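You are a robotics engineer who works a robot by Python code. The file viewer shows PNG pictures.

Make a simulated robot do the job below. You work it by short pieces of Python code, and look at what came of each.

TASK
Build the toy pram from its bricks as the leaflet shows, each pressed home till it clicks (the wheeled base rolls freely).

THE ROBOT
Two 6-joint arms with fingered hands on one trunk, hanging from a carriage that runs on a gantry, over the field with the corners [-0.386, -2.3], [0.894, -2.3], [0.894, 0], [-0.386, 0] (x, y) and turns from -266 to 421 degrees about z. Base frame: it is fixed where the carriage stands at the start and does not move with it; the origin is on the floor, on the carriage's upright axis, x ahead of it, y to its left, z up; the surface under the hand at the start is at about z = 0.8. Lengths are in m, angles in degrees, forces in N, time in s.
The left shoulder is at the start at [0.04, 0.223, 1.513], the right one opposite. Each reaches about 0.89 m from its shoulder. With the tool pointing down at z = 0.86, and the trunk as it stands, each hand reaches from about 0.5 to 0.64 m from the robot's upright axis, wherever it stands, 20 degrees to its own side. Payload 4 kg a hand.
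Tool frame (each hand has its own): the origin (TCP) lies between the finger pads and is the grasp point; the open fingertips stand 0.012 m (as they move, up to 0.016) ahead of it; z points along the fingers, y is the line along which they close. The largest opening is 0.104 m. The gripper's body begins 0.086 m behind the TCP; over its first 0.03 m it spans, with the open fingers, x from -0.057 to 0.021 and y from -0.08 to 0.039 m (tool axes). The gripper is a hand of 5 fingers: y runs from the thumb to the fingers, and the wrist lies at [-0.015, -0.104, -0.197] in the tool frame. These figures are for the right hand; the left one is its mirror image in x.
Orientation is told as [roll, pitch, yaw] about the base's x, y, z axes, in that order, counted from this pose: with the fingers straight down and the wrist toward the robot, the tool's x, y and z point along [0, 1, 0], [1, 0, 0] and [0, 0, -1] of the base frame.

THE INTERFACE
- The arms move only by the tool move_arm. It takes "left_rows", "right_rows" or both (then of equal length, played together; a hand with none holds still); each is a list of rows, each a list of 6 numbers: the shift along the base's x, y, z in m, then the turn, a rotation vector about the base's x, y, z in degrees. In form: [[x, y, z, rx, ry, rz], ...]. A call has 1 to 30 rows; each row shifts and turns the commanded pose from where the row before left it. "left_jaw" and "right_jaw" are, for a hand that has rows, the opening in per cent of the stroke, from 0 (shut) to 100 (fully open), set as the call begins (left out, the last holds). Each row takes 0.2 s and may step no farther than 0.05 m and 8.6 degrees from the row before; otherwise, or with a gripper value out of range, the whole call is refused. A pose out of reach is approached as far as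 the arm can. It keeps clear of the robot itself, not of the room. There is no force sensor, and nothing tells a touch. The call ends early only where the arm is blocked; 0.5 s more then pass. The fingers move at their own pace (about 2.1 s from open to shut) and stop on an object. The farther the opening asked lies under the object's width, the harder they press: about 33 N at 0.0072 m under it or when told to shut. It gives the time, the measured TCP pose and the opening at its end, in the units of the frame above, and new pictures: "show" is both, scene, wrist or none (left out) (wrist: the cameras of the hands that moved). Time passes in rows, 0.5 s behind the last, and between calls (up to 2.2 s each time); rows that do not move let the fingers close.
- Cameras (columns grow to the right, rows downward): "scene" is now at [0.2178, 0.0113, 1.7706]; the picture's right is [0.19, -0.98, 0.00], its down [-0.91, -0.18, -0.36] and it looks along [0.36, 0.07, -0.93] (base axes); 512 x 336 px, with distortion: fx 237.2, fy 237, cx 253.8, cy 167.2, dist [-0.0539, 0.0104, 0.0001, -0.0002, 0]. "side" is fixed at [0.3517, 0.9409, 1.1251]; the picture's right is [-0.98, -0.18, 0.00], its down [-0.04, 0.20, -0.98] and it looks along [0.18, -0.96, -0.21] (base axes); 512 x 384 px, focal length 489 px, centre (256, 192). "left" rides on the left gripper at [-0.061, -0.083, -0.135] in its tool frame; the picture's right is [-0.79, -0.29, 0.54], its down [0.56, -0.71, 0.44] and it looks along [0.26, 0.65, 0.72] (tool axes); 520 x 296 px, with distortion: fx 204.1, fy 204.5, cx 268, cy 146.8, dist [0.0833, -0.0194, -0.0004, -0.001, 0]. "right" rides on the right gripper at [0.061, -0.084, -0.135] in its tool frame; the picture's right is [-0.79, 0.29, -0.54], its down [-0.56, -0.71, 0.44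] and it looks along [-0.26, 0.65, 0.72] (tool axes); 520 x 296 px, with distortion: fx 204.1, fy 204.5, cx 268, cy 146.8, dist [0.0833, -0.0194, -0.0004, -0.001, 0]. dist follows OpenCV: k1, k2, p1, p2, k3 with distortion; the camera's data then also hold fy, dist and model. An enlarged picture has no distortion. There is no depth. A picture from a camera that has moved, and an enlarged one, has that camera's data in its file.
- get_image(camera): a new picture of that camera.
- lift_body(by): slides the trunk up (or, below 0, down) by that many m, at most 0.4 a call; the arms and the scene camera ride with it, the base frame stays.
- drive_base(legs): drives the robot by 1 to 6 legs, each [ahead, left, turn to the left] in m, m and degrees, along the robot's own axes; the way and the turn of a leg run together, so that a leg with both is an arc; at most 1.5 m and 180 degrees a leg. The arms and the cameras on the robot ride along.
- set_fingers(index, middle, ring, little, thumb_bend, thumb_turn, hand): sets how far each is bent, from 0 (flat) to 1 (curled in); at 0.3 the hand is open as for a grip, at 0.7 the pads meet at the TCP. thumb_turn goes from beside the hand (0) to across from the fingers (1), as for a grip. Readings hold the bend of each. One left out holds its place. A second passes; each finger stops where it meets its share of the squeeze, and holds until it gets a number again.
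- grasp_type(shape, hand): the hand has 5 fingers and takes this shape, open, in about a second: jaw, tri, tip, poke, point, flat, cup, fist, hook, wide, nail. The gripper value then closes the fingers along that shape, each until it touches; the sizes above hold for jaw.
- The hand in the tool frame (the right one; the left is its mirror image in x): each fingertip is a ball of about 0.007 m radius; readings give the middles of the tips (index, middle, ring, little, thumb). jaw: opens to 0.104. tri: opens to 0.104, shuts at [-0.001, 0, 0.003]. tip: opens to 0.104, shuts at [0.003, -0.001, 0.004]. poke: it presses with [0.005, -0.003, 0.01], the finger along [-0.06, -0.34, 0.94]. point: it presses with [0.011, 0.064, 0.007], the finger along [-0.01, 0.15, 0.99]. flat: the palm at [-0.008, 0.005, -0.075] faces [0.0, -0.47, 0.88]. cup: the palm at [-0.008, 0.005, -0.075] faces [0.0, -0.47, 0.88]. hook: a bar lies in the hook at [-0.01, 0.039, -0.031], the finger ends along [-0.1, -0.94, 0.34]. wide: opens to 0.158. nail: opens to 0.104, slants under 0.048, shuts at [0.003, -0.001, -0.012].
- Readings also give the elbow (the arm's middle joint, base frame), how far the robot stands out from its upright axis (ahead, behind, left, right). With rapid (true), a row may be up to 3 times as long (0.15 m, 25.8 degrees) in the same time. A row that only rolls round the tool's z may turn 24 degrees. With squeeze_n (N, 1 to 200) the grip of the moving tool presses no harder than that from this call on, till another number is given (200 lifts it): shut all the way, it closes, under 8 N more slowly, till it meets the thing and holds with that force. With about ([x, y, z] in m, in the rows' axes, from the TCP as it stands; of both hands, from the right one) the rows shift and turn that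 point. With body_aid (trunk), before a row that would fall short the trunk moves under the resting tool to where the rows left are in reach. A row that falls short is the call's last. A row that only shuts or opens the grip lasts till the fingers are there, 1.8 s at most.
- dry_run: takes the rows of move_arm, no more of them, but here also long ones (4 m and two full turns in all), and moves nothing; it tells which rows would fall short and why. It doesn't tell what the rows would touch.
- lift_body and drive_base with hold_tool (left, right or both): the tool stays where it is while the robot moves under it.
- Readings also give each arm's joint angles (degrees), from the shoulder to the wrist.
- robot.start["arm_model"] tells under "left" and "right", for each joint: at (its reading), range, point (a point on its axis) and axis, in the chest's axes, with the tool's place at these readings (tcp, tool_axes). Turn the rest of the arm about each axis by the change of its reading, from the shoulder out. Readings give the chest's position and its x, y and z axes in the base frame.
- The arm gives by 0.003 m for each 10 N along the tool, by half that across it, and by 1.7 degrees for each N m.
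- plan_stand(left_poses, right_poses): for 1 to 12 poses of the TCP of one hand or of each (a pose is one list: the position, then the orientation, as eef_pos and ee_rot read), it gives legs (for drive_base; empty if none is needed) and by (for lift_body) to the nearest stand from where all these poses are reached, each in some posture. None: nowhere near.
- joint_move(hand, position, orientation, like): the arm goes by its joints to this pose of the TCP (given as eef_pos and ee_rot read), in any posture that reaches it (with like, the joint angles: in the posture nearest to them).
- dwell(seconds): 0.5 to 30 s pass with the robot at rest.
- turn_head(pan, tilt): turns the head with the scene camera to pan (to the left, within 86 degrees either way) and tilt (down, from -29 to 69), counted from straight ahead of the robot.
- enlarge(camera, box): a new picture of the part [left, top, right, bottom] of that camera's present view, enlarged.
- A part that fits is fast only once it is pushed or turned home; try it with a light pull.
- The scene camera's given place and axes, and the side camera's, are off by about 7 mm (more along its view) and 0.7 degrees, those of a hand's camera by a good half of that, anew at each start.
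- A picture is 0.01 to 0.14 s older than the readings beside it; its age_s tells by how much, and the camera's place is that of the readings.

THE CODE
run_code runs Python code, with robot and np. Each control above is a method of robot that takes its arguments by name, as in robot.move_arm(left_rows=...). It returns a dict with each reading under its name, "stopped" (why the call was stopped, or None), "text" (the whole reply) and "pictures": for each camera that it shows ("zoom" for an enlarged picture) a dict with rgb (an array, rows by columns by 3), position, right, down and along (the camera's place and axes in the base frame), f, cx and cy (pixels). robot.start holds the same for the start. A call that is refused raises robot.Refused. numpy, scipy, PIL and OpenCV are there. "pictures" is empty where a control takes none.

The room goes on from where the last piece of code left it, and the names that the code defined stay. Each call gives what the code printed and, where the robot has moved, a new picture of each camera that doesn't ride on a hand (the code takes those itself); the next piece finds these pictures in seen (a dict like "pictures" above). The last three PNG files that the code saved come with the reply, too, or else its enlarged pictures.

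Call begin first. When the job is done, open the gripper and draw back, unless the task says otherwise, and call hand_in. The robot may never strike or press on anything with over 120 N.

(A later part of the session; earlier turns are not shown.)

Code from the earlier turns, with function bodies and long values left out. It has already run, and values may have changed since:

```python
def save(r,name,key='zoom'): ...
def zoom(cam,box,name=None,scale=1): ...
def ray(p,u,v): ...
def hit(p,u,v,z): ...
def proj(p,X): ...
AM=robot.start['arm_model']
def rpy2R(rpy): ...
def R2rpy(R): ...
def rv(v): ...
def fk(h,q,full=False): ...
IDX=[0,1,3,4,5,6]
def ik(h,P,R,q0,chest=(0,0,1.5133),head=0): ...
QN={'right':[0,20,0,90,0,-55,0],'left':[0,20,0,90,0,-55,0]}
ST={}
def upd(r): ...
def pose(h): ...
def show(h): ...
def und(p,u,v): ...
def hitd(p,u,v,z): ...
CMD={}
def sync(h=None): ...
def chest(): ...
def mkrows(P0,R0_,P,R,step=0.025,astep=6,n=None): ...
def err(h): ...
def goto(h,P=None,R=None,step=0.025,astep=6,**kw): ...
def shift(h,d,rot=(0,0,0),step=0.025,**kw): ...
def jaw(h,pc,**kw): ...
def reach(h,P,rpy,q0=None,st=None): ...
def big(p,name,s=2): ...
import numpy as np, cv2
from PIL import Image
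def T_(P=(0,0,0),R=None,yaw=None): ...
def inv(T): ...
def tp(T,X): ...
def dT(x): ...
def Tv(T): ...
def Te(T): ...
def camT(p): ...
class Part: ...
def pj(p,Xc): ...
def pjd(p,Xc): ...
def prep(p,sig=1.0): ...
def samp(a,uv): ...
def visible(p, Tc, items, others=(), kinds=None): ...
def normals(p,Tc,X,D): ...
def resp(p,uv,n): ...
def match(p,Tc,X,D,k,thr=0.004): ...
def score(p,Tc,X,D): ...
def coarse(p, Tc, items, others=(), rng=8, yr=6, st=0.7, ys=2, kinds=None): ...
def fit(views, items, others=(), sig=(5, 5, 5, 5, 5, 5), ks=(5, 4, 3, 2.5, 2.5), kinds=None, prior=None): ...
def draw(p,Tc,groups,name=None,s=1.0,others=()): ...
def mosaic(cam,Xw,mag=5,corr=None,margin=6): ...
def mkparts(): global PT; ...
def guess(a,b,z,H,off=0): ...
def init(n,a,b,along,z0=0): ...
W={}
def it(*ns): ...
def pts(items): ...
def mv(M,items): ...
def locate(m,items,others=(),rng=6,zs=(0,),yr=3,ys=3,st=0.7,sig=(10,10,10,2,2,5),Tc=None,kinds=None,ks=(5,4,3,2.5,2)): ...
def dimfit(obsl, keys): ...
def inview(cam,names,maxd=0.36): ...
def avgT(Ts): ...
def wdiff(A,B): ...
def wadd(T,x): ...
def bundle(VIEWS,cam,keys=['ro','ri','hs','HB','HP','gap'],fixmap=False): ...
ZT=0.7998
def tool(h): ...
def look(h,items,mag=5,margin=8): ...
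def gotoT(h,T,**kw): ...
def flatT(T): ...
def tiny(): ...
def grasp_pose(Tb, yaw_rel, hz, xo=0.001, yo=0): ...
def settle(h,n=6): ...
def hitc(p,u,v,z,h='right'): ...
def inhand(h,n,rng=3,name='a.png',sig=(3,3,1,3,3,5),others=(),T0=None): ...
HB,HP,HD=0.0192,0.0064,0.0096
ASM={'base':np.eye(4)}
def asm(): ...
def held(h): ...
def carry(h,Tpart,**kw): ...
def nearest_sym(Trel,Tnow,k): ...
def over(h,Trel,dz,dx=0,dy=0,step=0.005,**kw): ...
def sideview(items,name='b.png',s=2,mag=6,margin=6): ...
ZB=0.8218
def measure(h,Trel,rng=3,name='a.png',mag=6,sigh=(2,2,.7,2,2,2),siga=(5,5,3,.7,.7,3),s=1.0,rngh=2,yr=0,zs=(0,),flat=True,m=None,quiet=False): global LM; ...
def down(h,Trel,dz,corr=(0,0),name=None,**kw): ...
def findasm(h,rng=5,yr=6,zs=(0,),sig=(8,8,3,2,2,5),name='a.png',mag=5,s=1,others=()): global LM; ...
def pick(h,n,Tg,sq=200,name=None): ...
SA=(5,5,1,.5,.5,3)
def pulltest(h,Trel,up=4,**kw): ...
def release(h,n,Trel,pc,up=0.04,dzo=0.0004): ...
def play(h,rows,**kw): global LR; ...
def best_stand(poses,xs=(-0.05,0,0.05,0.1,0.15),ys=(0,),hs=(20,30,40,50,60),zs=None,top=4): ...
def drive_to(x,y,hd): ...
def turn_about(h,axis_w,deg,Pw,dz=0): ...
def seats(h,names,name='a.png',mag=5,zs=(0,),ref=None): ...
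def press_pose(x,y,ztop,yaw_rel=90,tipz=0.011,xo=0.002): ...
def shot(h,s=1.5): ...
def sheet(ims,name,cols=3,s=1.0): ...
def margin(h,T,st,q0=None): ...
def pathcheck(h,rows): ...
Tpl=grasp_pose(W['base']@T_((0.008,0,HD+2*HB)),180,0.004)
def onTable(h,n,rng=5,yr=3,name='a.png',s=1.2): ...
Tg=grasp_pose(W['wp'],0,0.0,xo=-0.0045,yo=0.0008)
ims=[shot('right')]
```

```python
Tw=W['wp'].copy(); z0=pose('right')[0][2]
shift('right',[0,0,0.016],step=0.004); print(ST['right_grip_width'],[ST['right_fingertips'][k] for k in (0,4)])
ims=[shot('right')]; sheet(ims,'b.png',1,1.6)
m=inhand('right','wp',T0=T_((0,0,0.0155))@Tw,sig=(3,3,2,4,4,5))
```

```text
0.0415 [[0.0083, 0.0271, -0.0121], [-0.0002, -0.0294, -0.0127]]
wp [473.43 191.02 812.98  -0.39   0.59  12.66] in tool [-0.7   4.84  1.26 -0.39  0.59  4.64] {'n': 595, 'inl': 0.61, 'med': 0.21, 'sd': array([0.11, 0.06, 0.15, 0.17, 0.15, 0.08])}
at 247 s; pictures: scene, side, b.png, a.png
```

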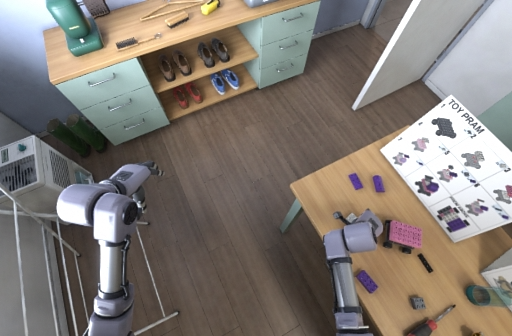

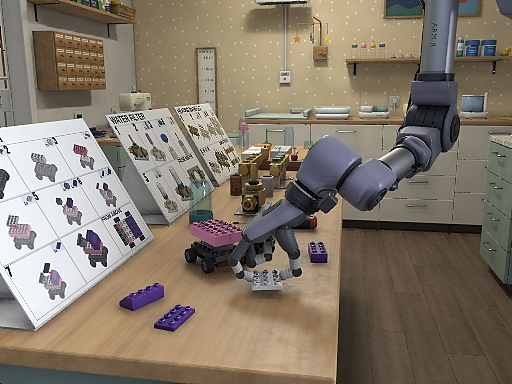

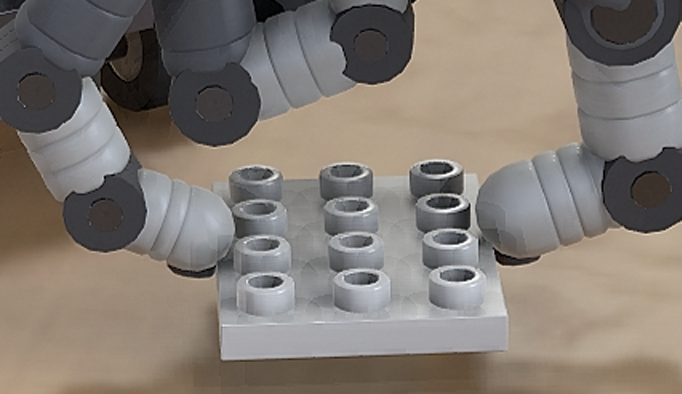

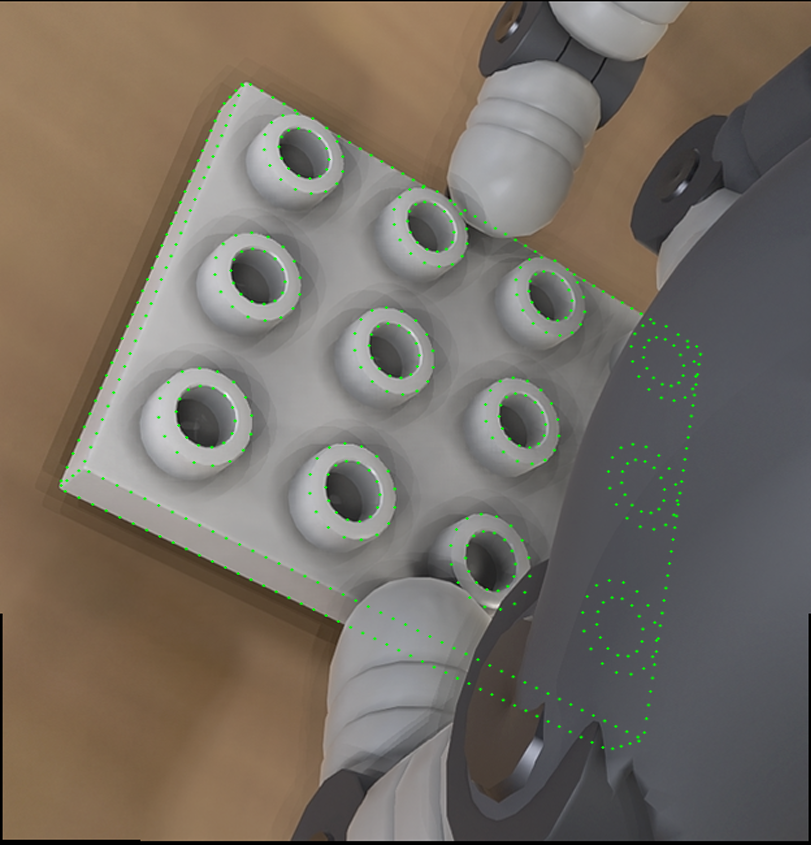

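```python
shift('right',[0,0,0.085],step=0.008)
goto('right',(0.50,0.18,0.90),[0,0,110],step=0.012,astep=4)
Trel=nearest_sym(T_((0.008,0,HD+2*HB)),T_(yaw=20)@held('right')[0][1],2)
over('right',Trel,30,step=0.012,astep=4); over('right',Trel,16,step=0.005); show('right')
d=measure('right',Trel,yr=3,rng=4,siga=SA,mag=5,sigh=(3,3,1.5,3,3,3),rngh=3)
```

```text
right [0.5957 0.0807 0.8829] [0.0, -0.1, 130.6] w 0.041 q [-3.8, 53.9, 0.0, 79.5, 92.6, -74.1, -85.5]
  held [-0.68  4.97  0.6  -2.71  0.57  5.75] 0.65  base [586.25  83.17 823.29   0.43   0.16 -44.52] 0.66
OFFSET [ 0.11 -0.4  14.69  2.34 -0.44  0.92]  arm err [ 0.8  0.2 -2.5] [-0.17 -0.11 -0.05]
at 259 s; pictures: scene, side, a.png
```

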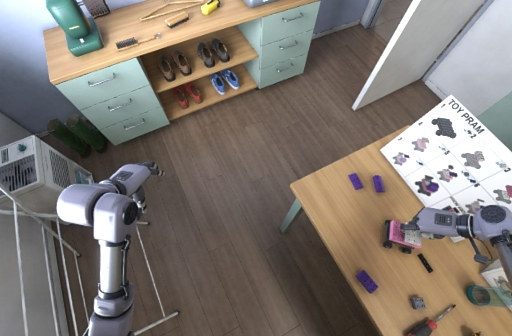

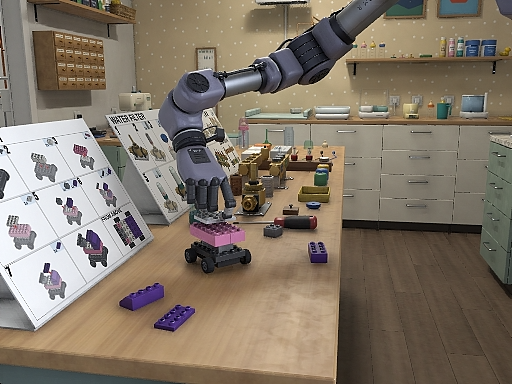

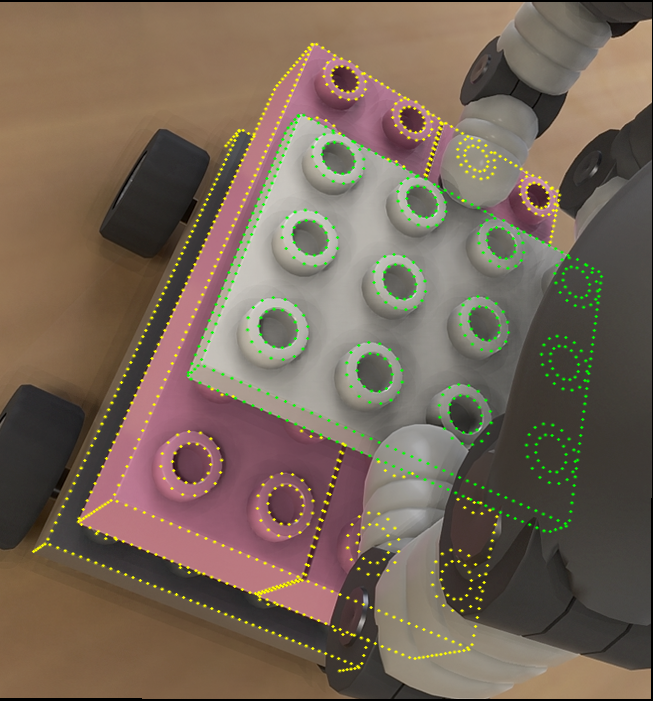

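```python
SH=(3,3,1.5,3,3,3)
over('right',Trel,8); d=measure('right',Trel,yr=1.5,siga=SA,mag=5,sigh=SH,name=None)
over('right',Trel,6); d=measure('right',Trel,yr=1.5,siga=SA,mag=5,sigh=SH,name=None)
over('right',Trel,4.8); d=measure('right',Trel,yr=1.5,siga=SA,mag=5,sigh=SH)
ms=sideview(asm()+held('right'),s=2)
```

```text
held [-0.69  4.96  0.58 -2.65  0.62  5.75] 0.65  base [585.43  82.91 823.44   0.34   0.23 -44.63] 0.64
OFFSET [ 0.34  0.69  7.83  0.03 -0.12  0.11]  arm err [-0.   1.7 -1.4] [-0.33 -0.07 -0.11]
  held [-0.69  4.96  0.57 -2.64  0.61  5.75] 0.65  base [585.2   83.18 823.43   0.53   0.39 -44.71] 0.61
OFFSET [ 0.2   0.18  6.03 -0.21 -0.15  0.07]  arm err [ 0.6  0.2 -1.8] [-0.47 -0.24  0.  ]
  held [-0.66  4.98  0.56 -2.4   0.6   5.77] 0.66  base [584.52  82.53 823.76   0.31   0.39 -44.26] 0.64
OFFSET [-0.    0.65  4.46 -0.02  0.01 -0.42]  arm err [ 1.3  1.2 -0.7] [-0.18 -0.4  -0.43]
at 261 s; pictures: scene, side, a.png, b.png
```

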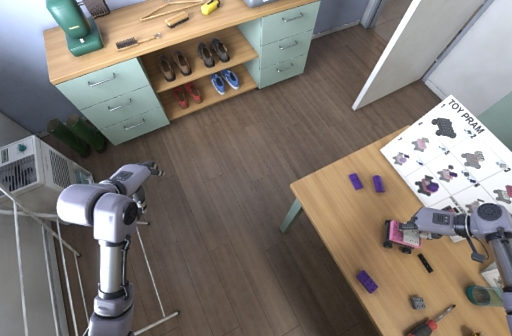

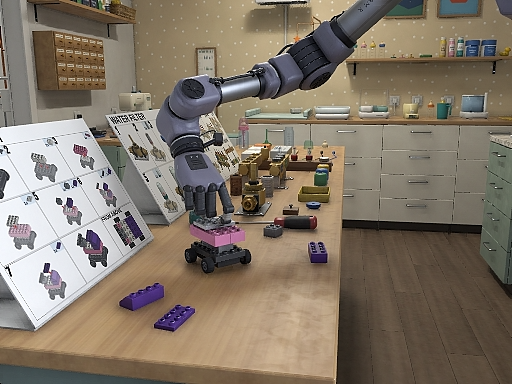

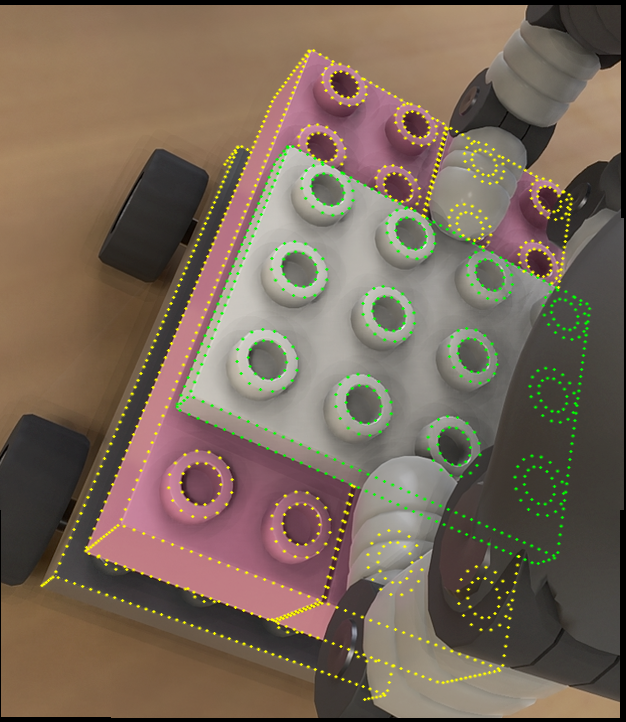

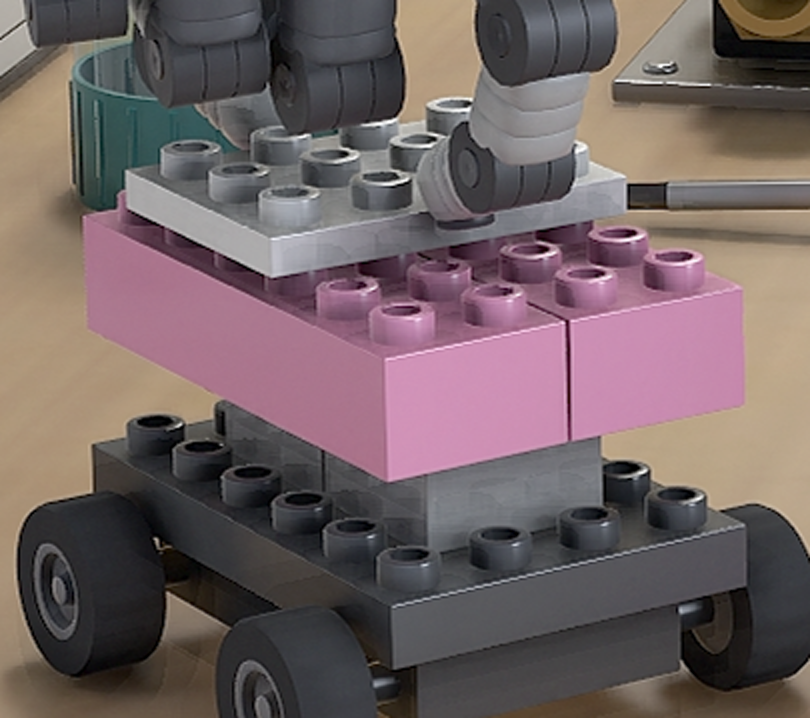

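```python
turn_about('right',[0,0,1],0.3,held('right')[0][1][:3,3])
d=down('right',Trel,0.3,(0,-0.6),yr=1.5,mag=5,sigh=SH)
d=down('right',Trel,1.2,(-d[0]*.5,-d[1]*.5),yr=1.5,mag=5,sigh=SH,zs=(-1,1))
d=down('right',Trel,1.2,yr=1.5,mag=5,sigh=SH,zs=(-1,1))
ms=sideview(asm()+held('right'),s=2)
```

```text
held [-0.65  4.96  0.51 -2.59  0.57  5.77] 0.65  base [584.35  82.64 823.39   0.26   0.37 -44.45] 0.61
OFFSET [0.21 0.08 4.49 0.23 0.07 0.07]  arm err [ 1.4  0.2 -1.3] [-0.1  -0.34 -0.23]
  held [-0.69  4.97  0.63 -1.99  0.66  5.92] 0.65  base [584.39  82.32 823.02   0.12   0.36 -44.22] 0.62
OFFSET [-0.1   0.08  3.77 -0.24 -0.01 -0.01]  arm err [ 0.7  1.9 -0.3] [-0.02 -0.27 -0.23]
  held [-0.67  4.96  0.63 -1.96  0.67  5.93] 0.65  base [584.39  82.33 821.84   0.12   0.36 -44.22] 0.63
OFFSET [-0.1   0.08  3.74 -0.27 -0.01 -0.01]  arm err [0.7 1.9 0.9] [-0.02 -0.27 -0.23]
at 263 s; pictures: scene, side, b.png
```

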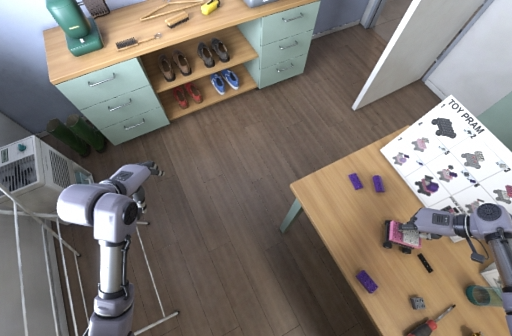

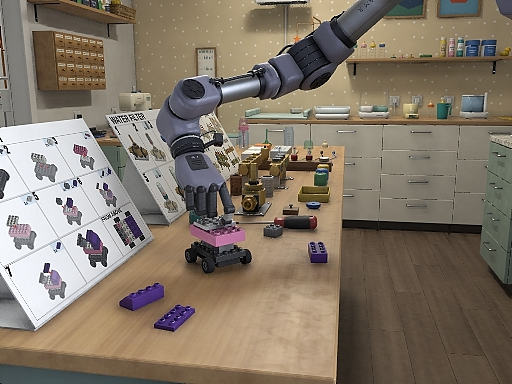

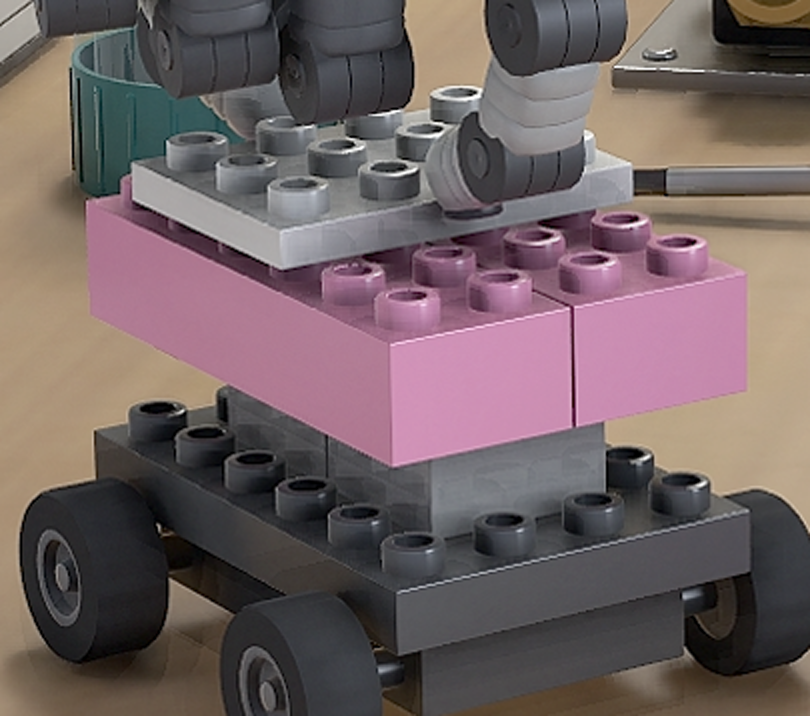

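```python
shift('right',[0,0,0.001]); jaw('right',48,squeeze_n=200); play('right',[[0.]*6]); print(ST['right_grip_width'],err('right'))
shift('right',[0,0,0.006],step=0.002); shift('right',[0,0,0.04],step=0.008)
ASM['wp']=T_((0,0,0.0037))@Trel; TrelW=Trel.copy(); T=flatT(W['base']); T[2,3]=ZB; W['base']=T
upd(robot.grasp_type(shape='tri',hand='right'))
r=upd(robot.drive_base(legs=[[0,0,-13]],hold_tool='right')); sync(); print(chest())
goto('right',(0.605,0.055,0.925),[0,0,45]); print(settle('right',4))
seats('right',['wp','pk1','pk2'],mag=5,zs=(-1,1)); ms=sideview(asm(),s=1.5)
```

```text
0.0498 (array([-0.5,  1.5, -1.2]), array([-0.1 , -0.34, -0.23]))
(array([-0.0305, -0.0004,  1.3937]), np.float64(49.32288773795539))
(array([ 0.48, -0.45, -0.12,  0.05,  0.19, -0.03]), array([0.11, 0.05, 0.11, 0.03, 0.03, 0.04]))
base [584.28  82.46 821.92  -0.06  -0.14 -44.45] 1425 0.89
wp [-0.01 -0.1   0.25 -0.13 -0.29 -0.05] 606 0.9 [0.04 0.1  0.19 0.17 0.19 0.07]
pk1 [-0.02 -0.05  0.07 -0.05  0.14  0.01] 291 0.96 [0.09 0.19 0.22 0.32 0.28 0.16]
pk2 [-0.02  0.03 -0.18  0.09  0.12  0.02] 417 0.92 [0.07 0.07 0.17 0.16 0.23 0.09]
at 277 s; pictures: scene, side, a.png, b.png
```

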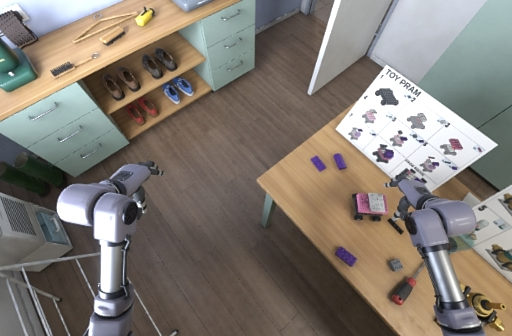

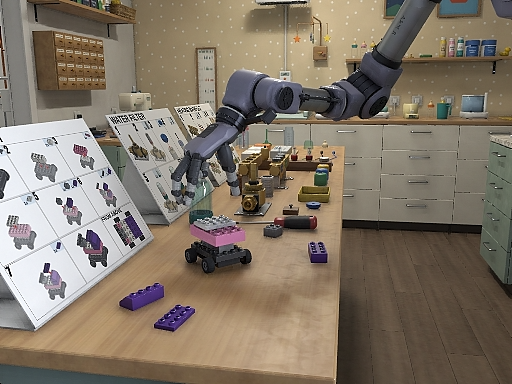

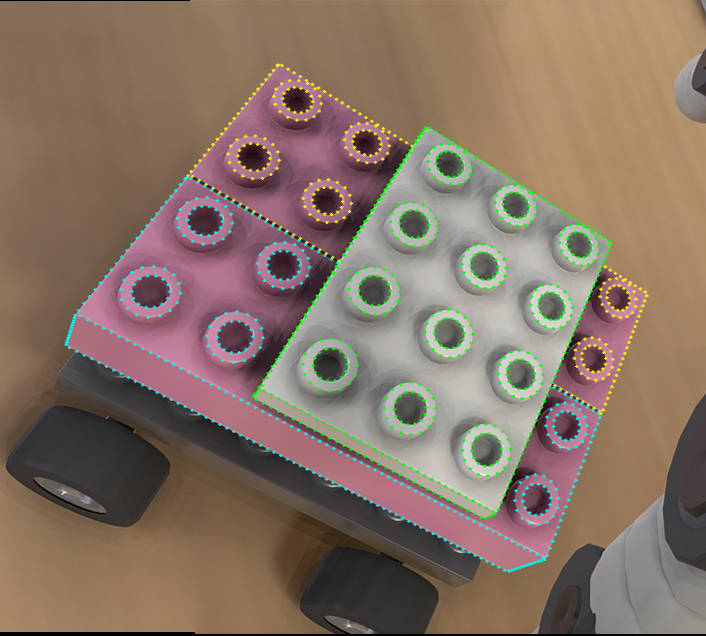

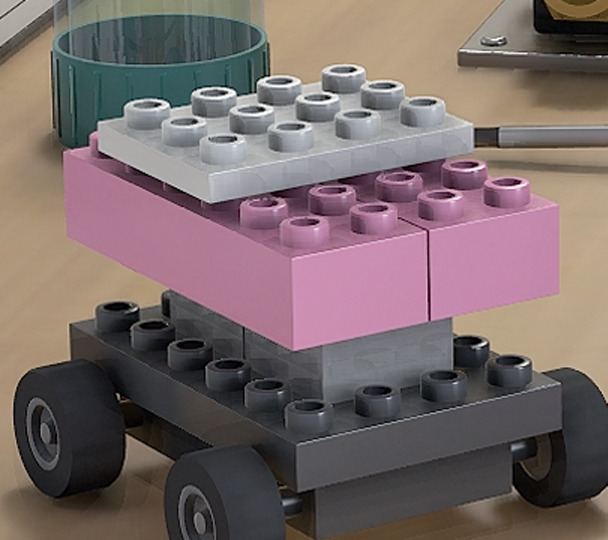

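```python
def side_im(items,mag=6,margin=6):
    m=mosaic('side',pts(items),mag=mag,margin=margin); return (255*(m['rgb']/255.)**0.75).astype(np.uint8)
Tq=press_pose(0.008,0,HD+2*HB+HP+0.0037+0.0044,tipz=0.0115)
gotoT('right',T_((0,0,0.02))@Tq,right_jaw=4); play('right',[[0.]*6]*5); gotoT('right',T_((0,0,0.002))@Tq,step=0.005); print(err('right'),[ST['right_fingertips'][k] for k in (0,1,4)])
ims=[]
for i in range(4):
    shift('right',[0,0,-0.0035],step=0.002); print(err('right'),[ST['right_fingertips'][k] for k in (0,1,4)]); ims.append(side_im(asm()))
sheet(ims,'b.png',2,1.2)
```

```text
(array([1.7, 0.3, 1. ]), array([-0.21, -0.21, -0.05])) [[0.0062, 0.0092, 0.0043], [-0.0103, 0.0093, 0.0038], [0.0006, -0.01, 0.0029]]
(array([2.1, 1.2, 1.1]), array([-0.14, -0.28, -0.05])) [[0.0062, 0.0092, 0.0043], [-0.0103, 0.0093, 0.0038], [-0.0007, -0.0109, 0.0047]]
(array([1.9, 1.8, 5. ]), array([-0.28, -0.57, -0.15])) [[0.0067, 0.0081, 0.0032], [-0.0104, 0.0076, 0.0027], [-0.0007, -0.0107, 0.0038]]
(array([2.5, 0.9, 7.9]), array([ 0.08, -0.78,  0.05])) [[0.0059, 0.0069, 0.0033], [-0.0098, 0.0084, 0.0033], [-0.0004, -0.0118, 0.0033]]
(array([ 4.8,  1.6, 10.7]), array([-0.13, -0.71,  0.15])) [[0.0063, 0.0155, 0.0043], [-0.0092, 0.0087, 0.0031], [-0.0004, -0.0118, 0.0033]]
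at 284 s; pictures: scene, side, b.png
```

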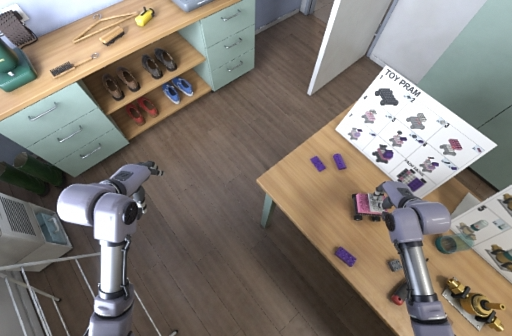

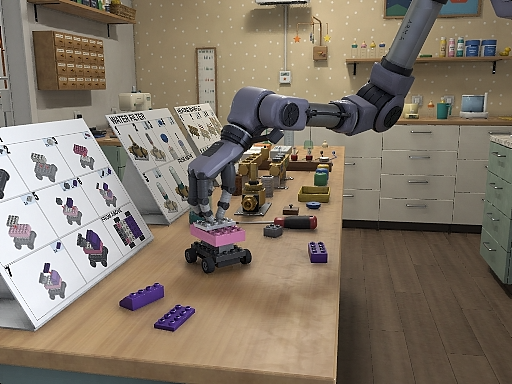

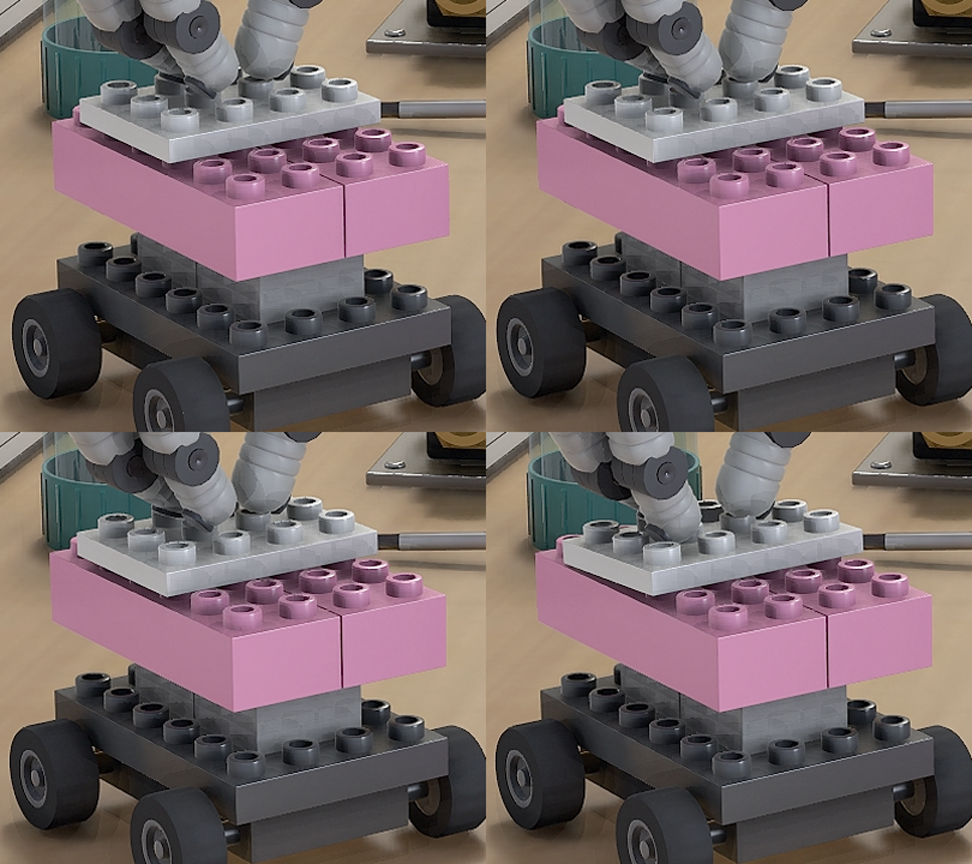

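```python
LIM=[7,16]
def play(h,rows,**kw):
    global LR
    if np.abs(np.array(rows)).sum()>0.03:
        if pathcheck(h,rows)<2: raise RuntimeError('path out of reach')
    for i in range(0,len(rows),30):
        ch=rows[i:i+30]
        LR=r=upd(robot.move_arm(**{h+'_rows':ch},**kw))
        P,R=CMD[h]
        for w in ch: P=P+np.array(w[:3]); R=rv(w[3:])@R
        CMD[h]=(P,R); e=err(h)
        if r.get('stopped') or 'out of reach' in r['text'] or np.linalg.norm(e[0][:2])>LIM[0] or abs(e[0][2])>LIM[1] or np.linalg.norm(e[1])>4:
            print([l for l in r['text'].split('\n') if 'reach' in l or 'block' in l or 'stop' in l],e); raise RuntimeError('move fell short or stopped')
    return r
LIM[:]=[10,22]
ims=[]
for i in range(2):
    shift('right',[0,0,-0.0025],step=0.002); print(err('right'),[ST['right_fingertips'][k] for k in (0,1,4)]); ims.append(side_im(asm()))
sheet(ims,'b.png',2,1.3)
```

```text
(array([ 3.1,  1.3, 11.2]), array([-0.34, -0.78,  0.25])) [[0.0056, 0.0095, 0.0043], [-0.0102, 0.0089, 0.0038], [-0.0004, -0.0118, 0.0033]]
(array([ 3.7,  0.9, 14.5]), array([-0.2 , -0.92,  0.15])) [[0.0062, 0.0093, 0.003], [-0.0102, 0.0089, 0.0038], [0.0003, -0.0109, 0.0035]]
at 286 s; pictures: scene, side, b.png
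```

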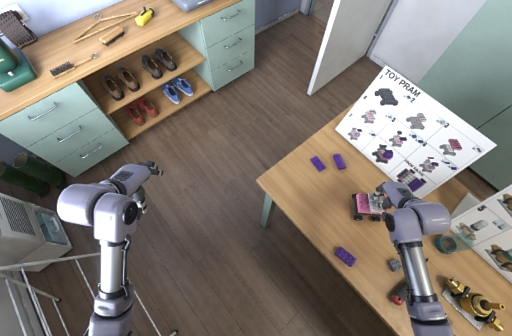

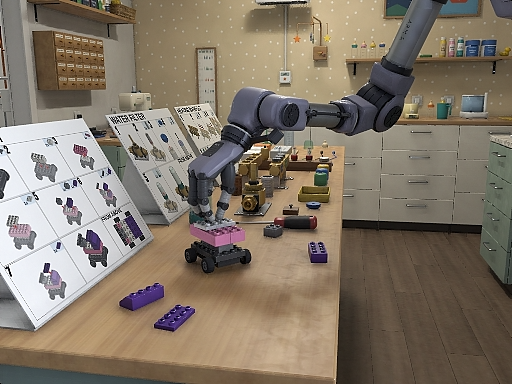

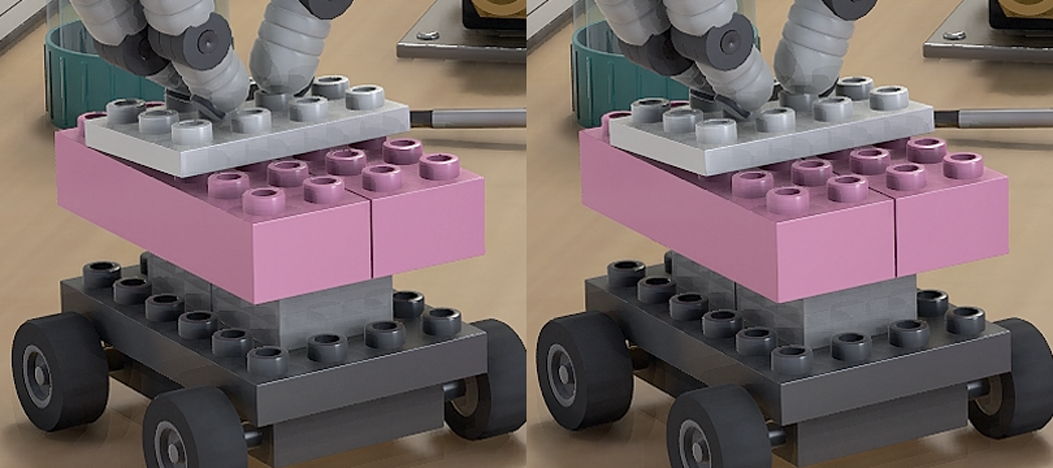

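```python
shift('right',[0,0,0.018],step=0.003); shift('right',[0,0,0.02],step=0.008)
goto('right',(0.615,0.045,0.925),[0,0,45])
ASM['wp']=T_((0,0,0.0022))@T_(TrelW[:3,3])@T_(R=rv([-2,3,0]))@T_(R=TrelW[:3,:3])
def seat(h,n,T0,name='a.png',mag=5,zs=(0,),rng=2.5,tilts=[(0,0)],m=None):
    # fit the rest, then the part n on its own; T0 is its home place on the base
    A=[(PT[k],W['base']@T) for k,T in ASM.items() if k!=n]; me=[(PT[n],W['base']@ASM[n])]
    T=flatT(W['base']); T[2,3]=ZB; M=T@inv(W['base']); A=mv(M,A); me=mv(M,me); W['base']=T
    if m is None: m=look(h,A+me,mag=mag,margin=10)
    M,i=locate(m,A,me,rng=5,yr=3,ys=1.5,zs=zs,sig=(8,8,1,.4,.4,5),st=0.6,ks=(6,5,4,3,2.5,2)); W['base']=M@W['base']; A=mv(M,A); me=mv(M,me)
    best=None
    for tx,ty in tilts:
        Tm=T_(me[0][1][:3,3])@T_(R=W['base'][:3,:3]@rv([tx,ty,0])@W['base'][:3,:3].T@me[0][1][:3,:3])
        M,j=locate(m,[(PT[n],Tm)],A,rng=rng,yr=0,zs=(-1.5,0,1.5),sig=(2,2,3,5,5,2),st=0.5,ks=(7,6,5,4,3,2.5,2))
        if best is None or j['inl']>best[1]['inl']: best=(M@Tm,j)
    Tm,j=best; ASM[n]=inv(W['base'])@Tm
    d=Te(inv(T_(T0[:3,3]))@ASM[n]@inv(T_(R=T0[:3,:3]))); a,b=PT[n].a,PT[n].b
    cs=tp(ASM[n],np.array([[x,y,0] for x in(-a,a) for y in(-b,b)])); 
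    print('base',Te(W['base']),i['inl'],'\n',n,d,j['n'],j['inl'],' corner gaps',[(round(c[0]*1e3),round(c[1]*1e3),round(float(c[2]-T0[2,3])*1e3,1)) for c in cs])
    if name: draw(m,m['T'],[[(PT[n],Tm)],A],name,1)
    global LM; LM=m
    return d
d=seat('right','wp',TrelW,tilts=[(0,0),(2,0),(0,-3),(-1,1)]); ms=sideview(asm(),s=2)
```

```text
base [582.12  85.56 819.08  -0.09   0.04 -45.27] 0.82 
 wp [-0.12 -0.01  2.08 -0.46  3.97 -0.06] 606 0.98  corner gaps [(32, 32, 0.2), (32, -32, 0.7), (-16, 32, 3.5), (-16, -32, 4.0)]
at 290 s; pictures: scene, side, a.png, b.png
```

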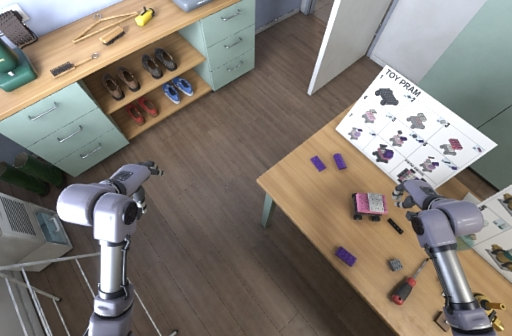

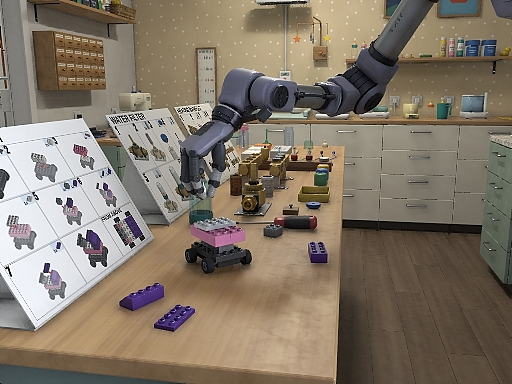

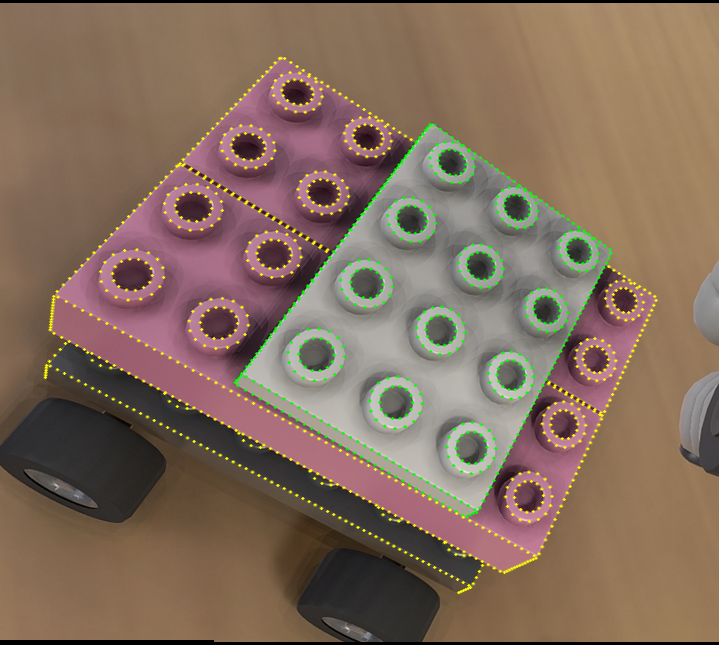

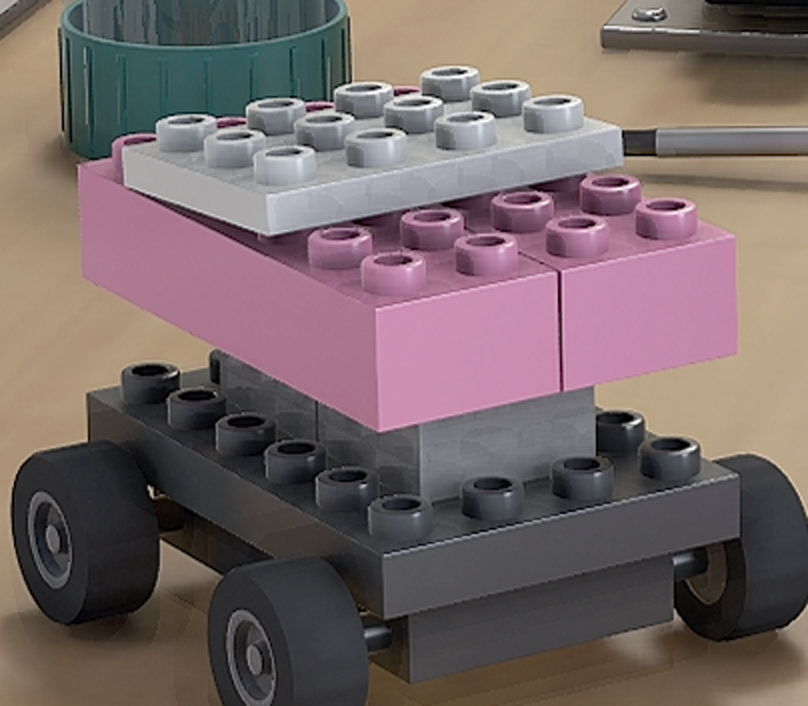

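```python
print(err('right'),ST['chest position']); goto('right',(0.60,0.10,0.925),[0,0,135]); print(settle('right',4))
d=seat('right','wp',TrelW,name=None,zs=(-2,0,2))
Tq=press_pose(-0.008+0.008,0,HD+2*HB+HP+0.0033+0.0044,yaw_rel=180,tipz=0.0115)
gotoT('right',T_((0,0,0.015))@Tq); gotoT('right',T_((0,0,0.002))@Tq,step=0.005); print(err('right'))
ims=[]
for i in range(4):
    shift('right',[0,0,-0.0035],step=0.002); print(err('right'),[ST['right_fingertips'][k] for k in (0,1,4)]); ims.append(side_im(asm()))
sheet(ims,'b.png',2,1.2)
```

```text
(array([ 1.9, -0.8,  2.8]), array([-0.07, -0.07, -0.  ])) [-0.0307, -0.0009, 1.3933]
(array([-0.17, -0.92,  0.7 ,  0.28, -0.  , -0.  ]), array([0.24, 0.18, 0.16, 0.  , 0.  , 0.  ]))
base [584.12  83.32 821.24  -0.33   0.   -45.19] 0.82 
 wp [-0.17  0.05  1.83 -0.16  4.11 -0.1 ] 606 0.95  corner gaps [(32, 32, 0.0), (31, -32, 0.2), (-16, 32, 3.4), (-16, -32, 3.6)]
(array([2.5, 1.7, 0.3]), array([-0.07,  0.21,  0.19]))
(array([0.4, 1. , 1.2]), array([-0.07,  0.21,  0.19])) [[0.0054, 0.0088, 0.0036], [-0.0096, 0.0092, 0.0037], [-0.0007, -0.0097, 0.0029]]
(array([1. , 1.8, 3.7]), array([-0.07,  0.21,  0.19])) [[0.006, 0.007, 0.0032], [-0.0096, 0.0095, 0.0045], [-0.0007, -0.0097, 0.0029]]
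(array([1.5, 1.4, 7.1]), array([-0.07,  0.35,  0.29])) [[0.006, 0.007, 0.0032], [-0.0101, 0.0089, 0.004], [-0.0007, -0.0097, 0.0029]]
(array([ 3.5,  1.3, 10.2]), array([-0.07,  0.5 ,  0.29])) [[0.0061, 0.0085, 0.0036], [-0.0104, 0.0081, 0.0037], [-0.0007, -0.0097, 0.0029]]
at 301 s; pictures: scene, side, b.png
```

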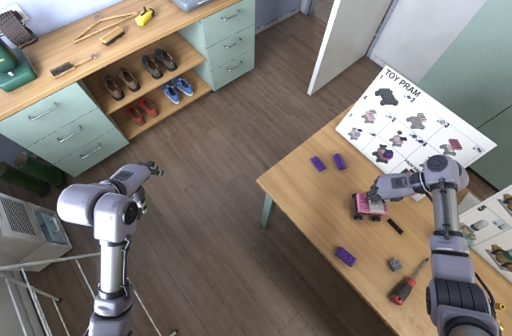

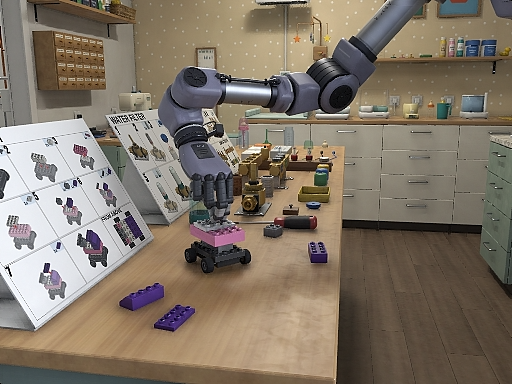

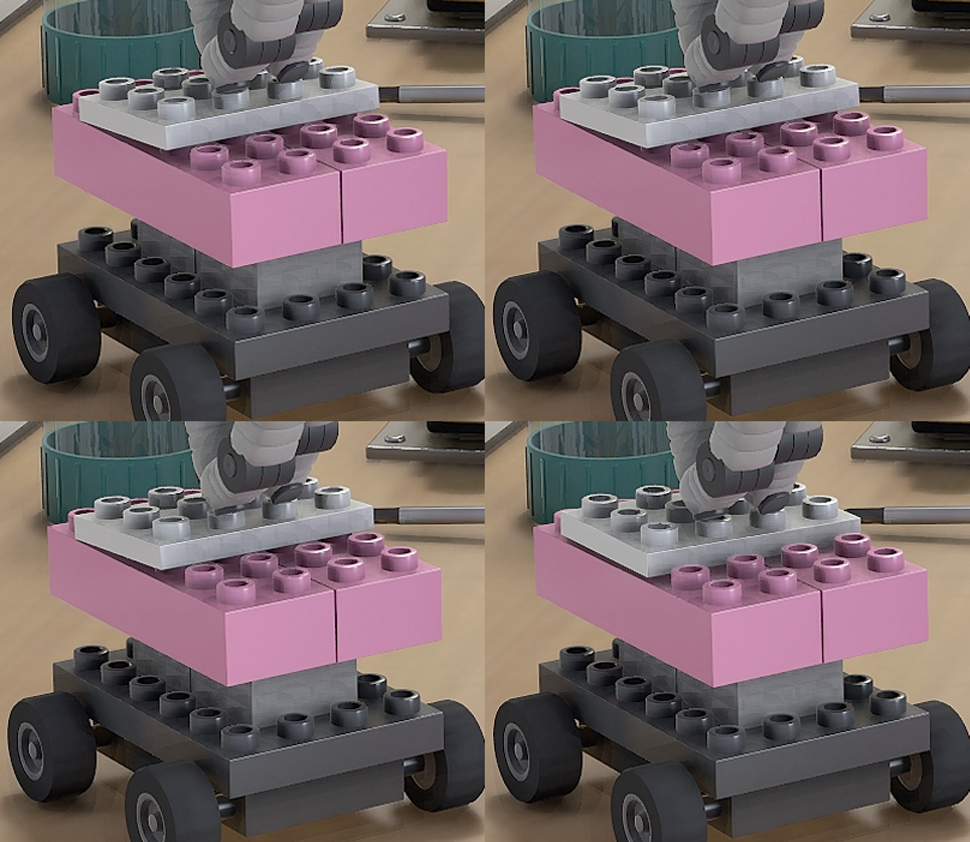

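```python
ims=[]
for i in range(2):
    shift('right',[0,0,-0.003],step=0.002); print(err('right'),[ST['right_fingertips'][k] for k in (0,1,4)]); ims.append(side_im(asm()))
shift('right',[0,0,0.018],step=0.003); shift('right',[0,0,0.025],step=0.008); goto('right',(0.605,0.105,0.925),[0,0,135])
ASM['wp']=T_((0,0,0.0008))@TrelW
d=seat('right','wp',TrelW,zs=(-2,0,2),tilts=[(0,0),(1.5,1)],name=None); ims.append(side_im(asm())); sheet(ims,'b.png',3,1.2)
```

```text
(array([ 3.9,  1.3, 12.8]), array([0.07, 0.5 , 0.49])) [[0.0061, 0.0085, 0.0036], [-0.0105, 0.0093, 0.0044], [-0.0007, -0.0097, 0.0029]]
(array([ 4.2, -0.3, 14.8]), array([0.07, 0.49, 0.39])) [[0.0058, 0.0075, 0.003], [-0.0097, 0.0081, 0.0037], [0.0002, -0.0122, 0.003]]
base [583.56  85.81 819.41  -0.19  -0.17 -45.23] 0.94 
 wp [-0.05  0.01  0.65  0.19 -0.97  0.01] 606 0.98  corner gaps [(32, 32, 1.2), (32, -32, 1.0), (-16, 32, 0.4), (-16, -32, 0.1)]
at 307 s; pictures: scene, side, b.png
```

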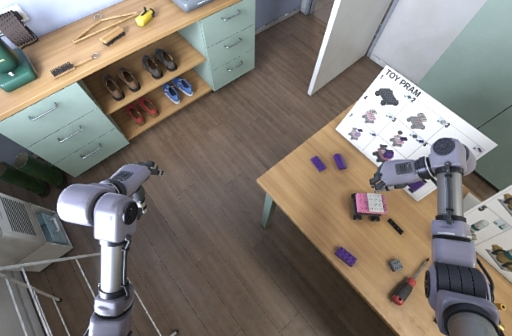

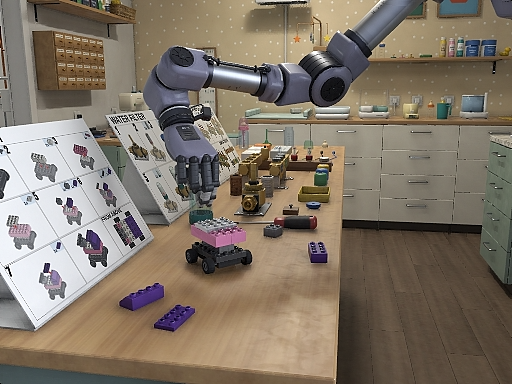

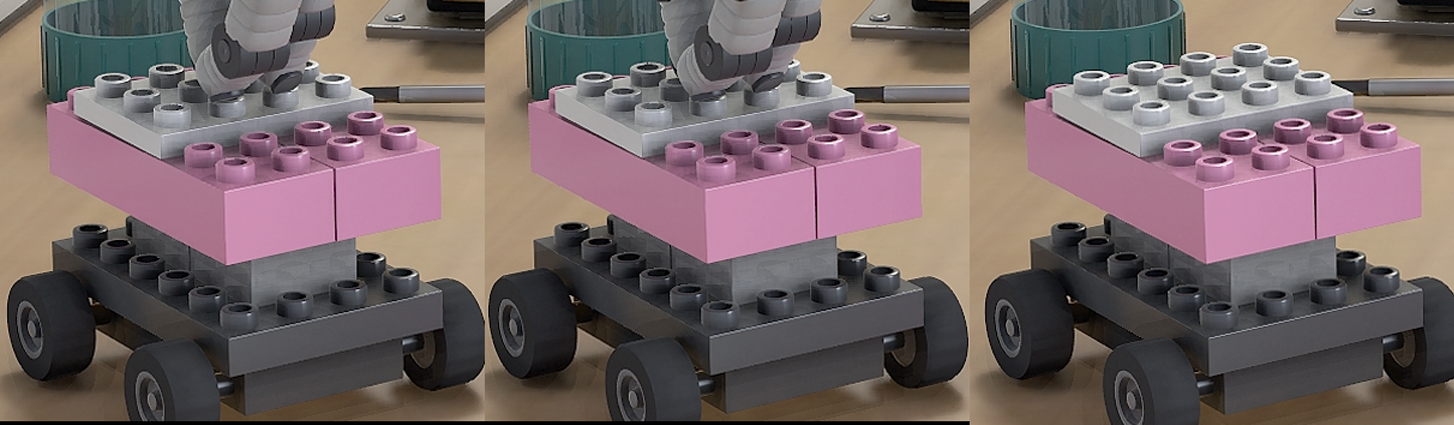

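```python
Tq=press_pose(0.008+0.0095,0,HD+2*HB+HP+0.0007+0.0044,yaw_rel=180,tipz=0.0115)
gotoT('right',T_((0,0,0.015))@Tq); gotoT('right',T_((0,0,0.001))@Tq,step=0.005); print(err('right'))
ims=[]
for i in range(5):
    shift('right',[0,0,-0.0035],step=0.002); print(err('right'),[ST['right_fingertips'][k] for k in (0,1,4)])
    if i in(2,4): ims.append(side_im(asm()))
shift('right',[0,0,0.018],step=0.003); shift('right',[0,0,0.025],step=0.008); goto('right',(0.605,0.105,0.925),[0,0,135])
d=seat('right','wp',TrelW,zs=(-2,0,2),name=None); ims.append(side_im(asm())); sheet(ims,'b.png',3,1.2)
```

```text
(array([-0.2,  0.6,  1.7]), array([-0.07,  0.21,  0.33]))
(array([ 1.7, -0.3,  3.7]), array([-0.07,  0.21,  0.33])) [[0.0062, 0.0097, 0.004], [-0.0103, 0.0094, 0.0035], [-0.0004, -0.0106, 0.0036]]
(array([0.2, 0.8, 6.6]), array([-0.07,  0.21,  0.33])) [[0.0064, 0.0067, 0.0033], [-0.01, 0.0081, 0.0026], [-0.0004, -0.0106, 0.0036]]
(array([ 2.1,  0.1, 10.2]), array([0.14, 0.28, 0.53])) [[0.0064, 0.0067, 0.0033], [-0.01, 0.0081, 0.0026], [-0.0004, -0.0106, 0.0036]]
(array([ 2.5,  0.2, 12. ]), array([0.21, 0.35, 0.53])) [[0.0059, 0.008, 0.0027], [-0.01, 0.0081, 0.0026], [-0.0004, -0.0106, 0.0036]]
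(array([ 2.6,  0.3, 15.6]), array([0.  , 0.14, 0.33])) [[0.0059, 0.008, 0.0027], [-0.0099, 0.0077, 0.004], [-0.0004, -0.0106, 0.0036]]
base [581.69  87.46 819.64  -0.31  -0.06 -45.39] 0.95 
 wp [-0.08  0.03  0.23  0.24  0.07 -0.  ] 606 0.99  corner gaps [(32, 32, 0.3), (32, -32, 0.1), (-16, 32, 0.4), (-16, -32, 0.1)]
at 317 s; pictures: scene, side, b.png
```

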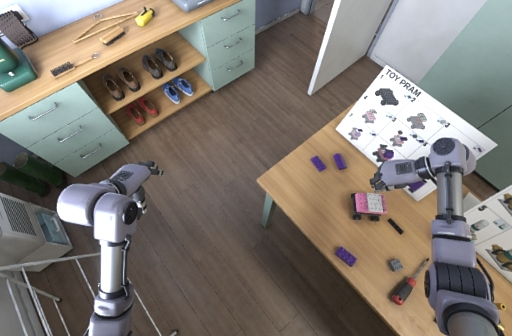

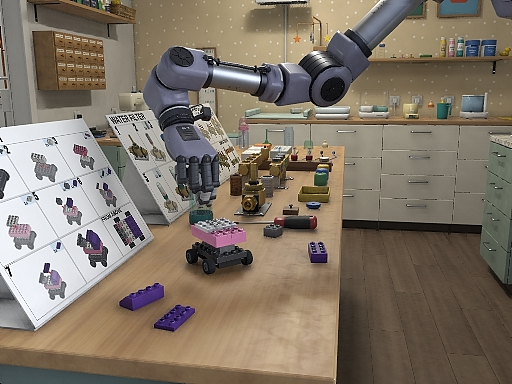

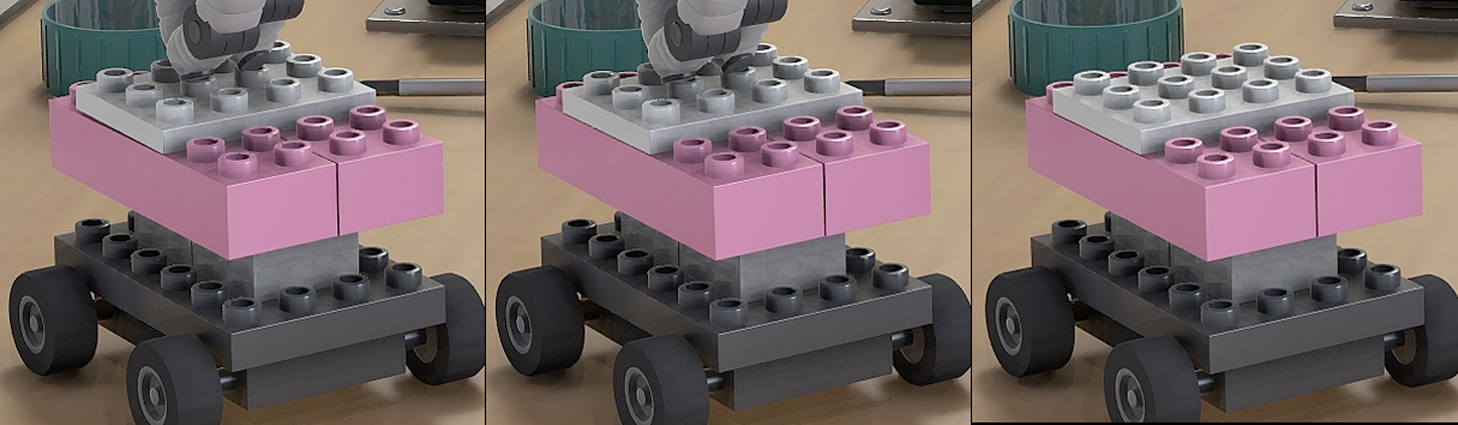

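```python
ms=sideview([(PT[k],W['base']@ASM[k]) for k in('wp','pk1','pk2')],s=3,margin=3)
p=look('right',asm(),mag=6); Image.fromarray((255*(p['rgb']/255.)**0.8).astype(np.uint8)).save('a.png')
```

```text
at 317 s; pictures: b.png, a.png
```

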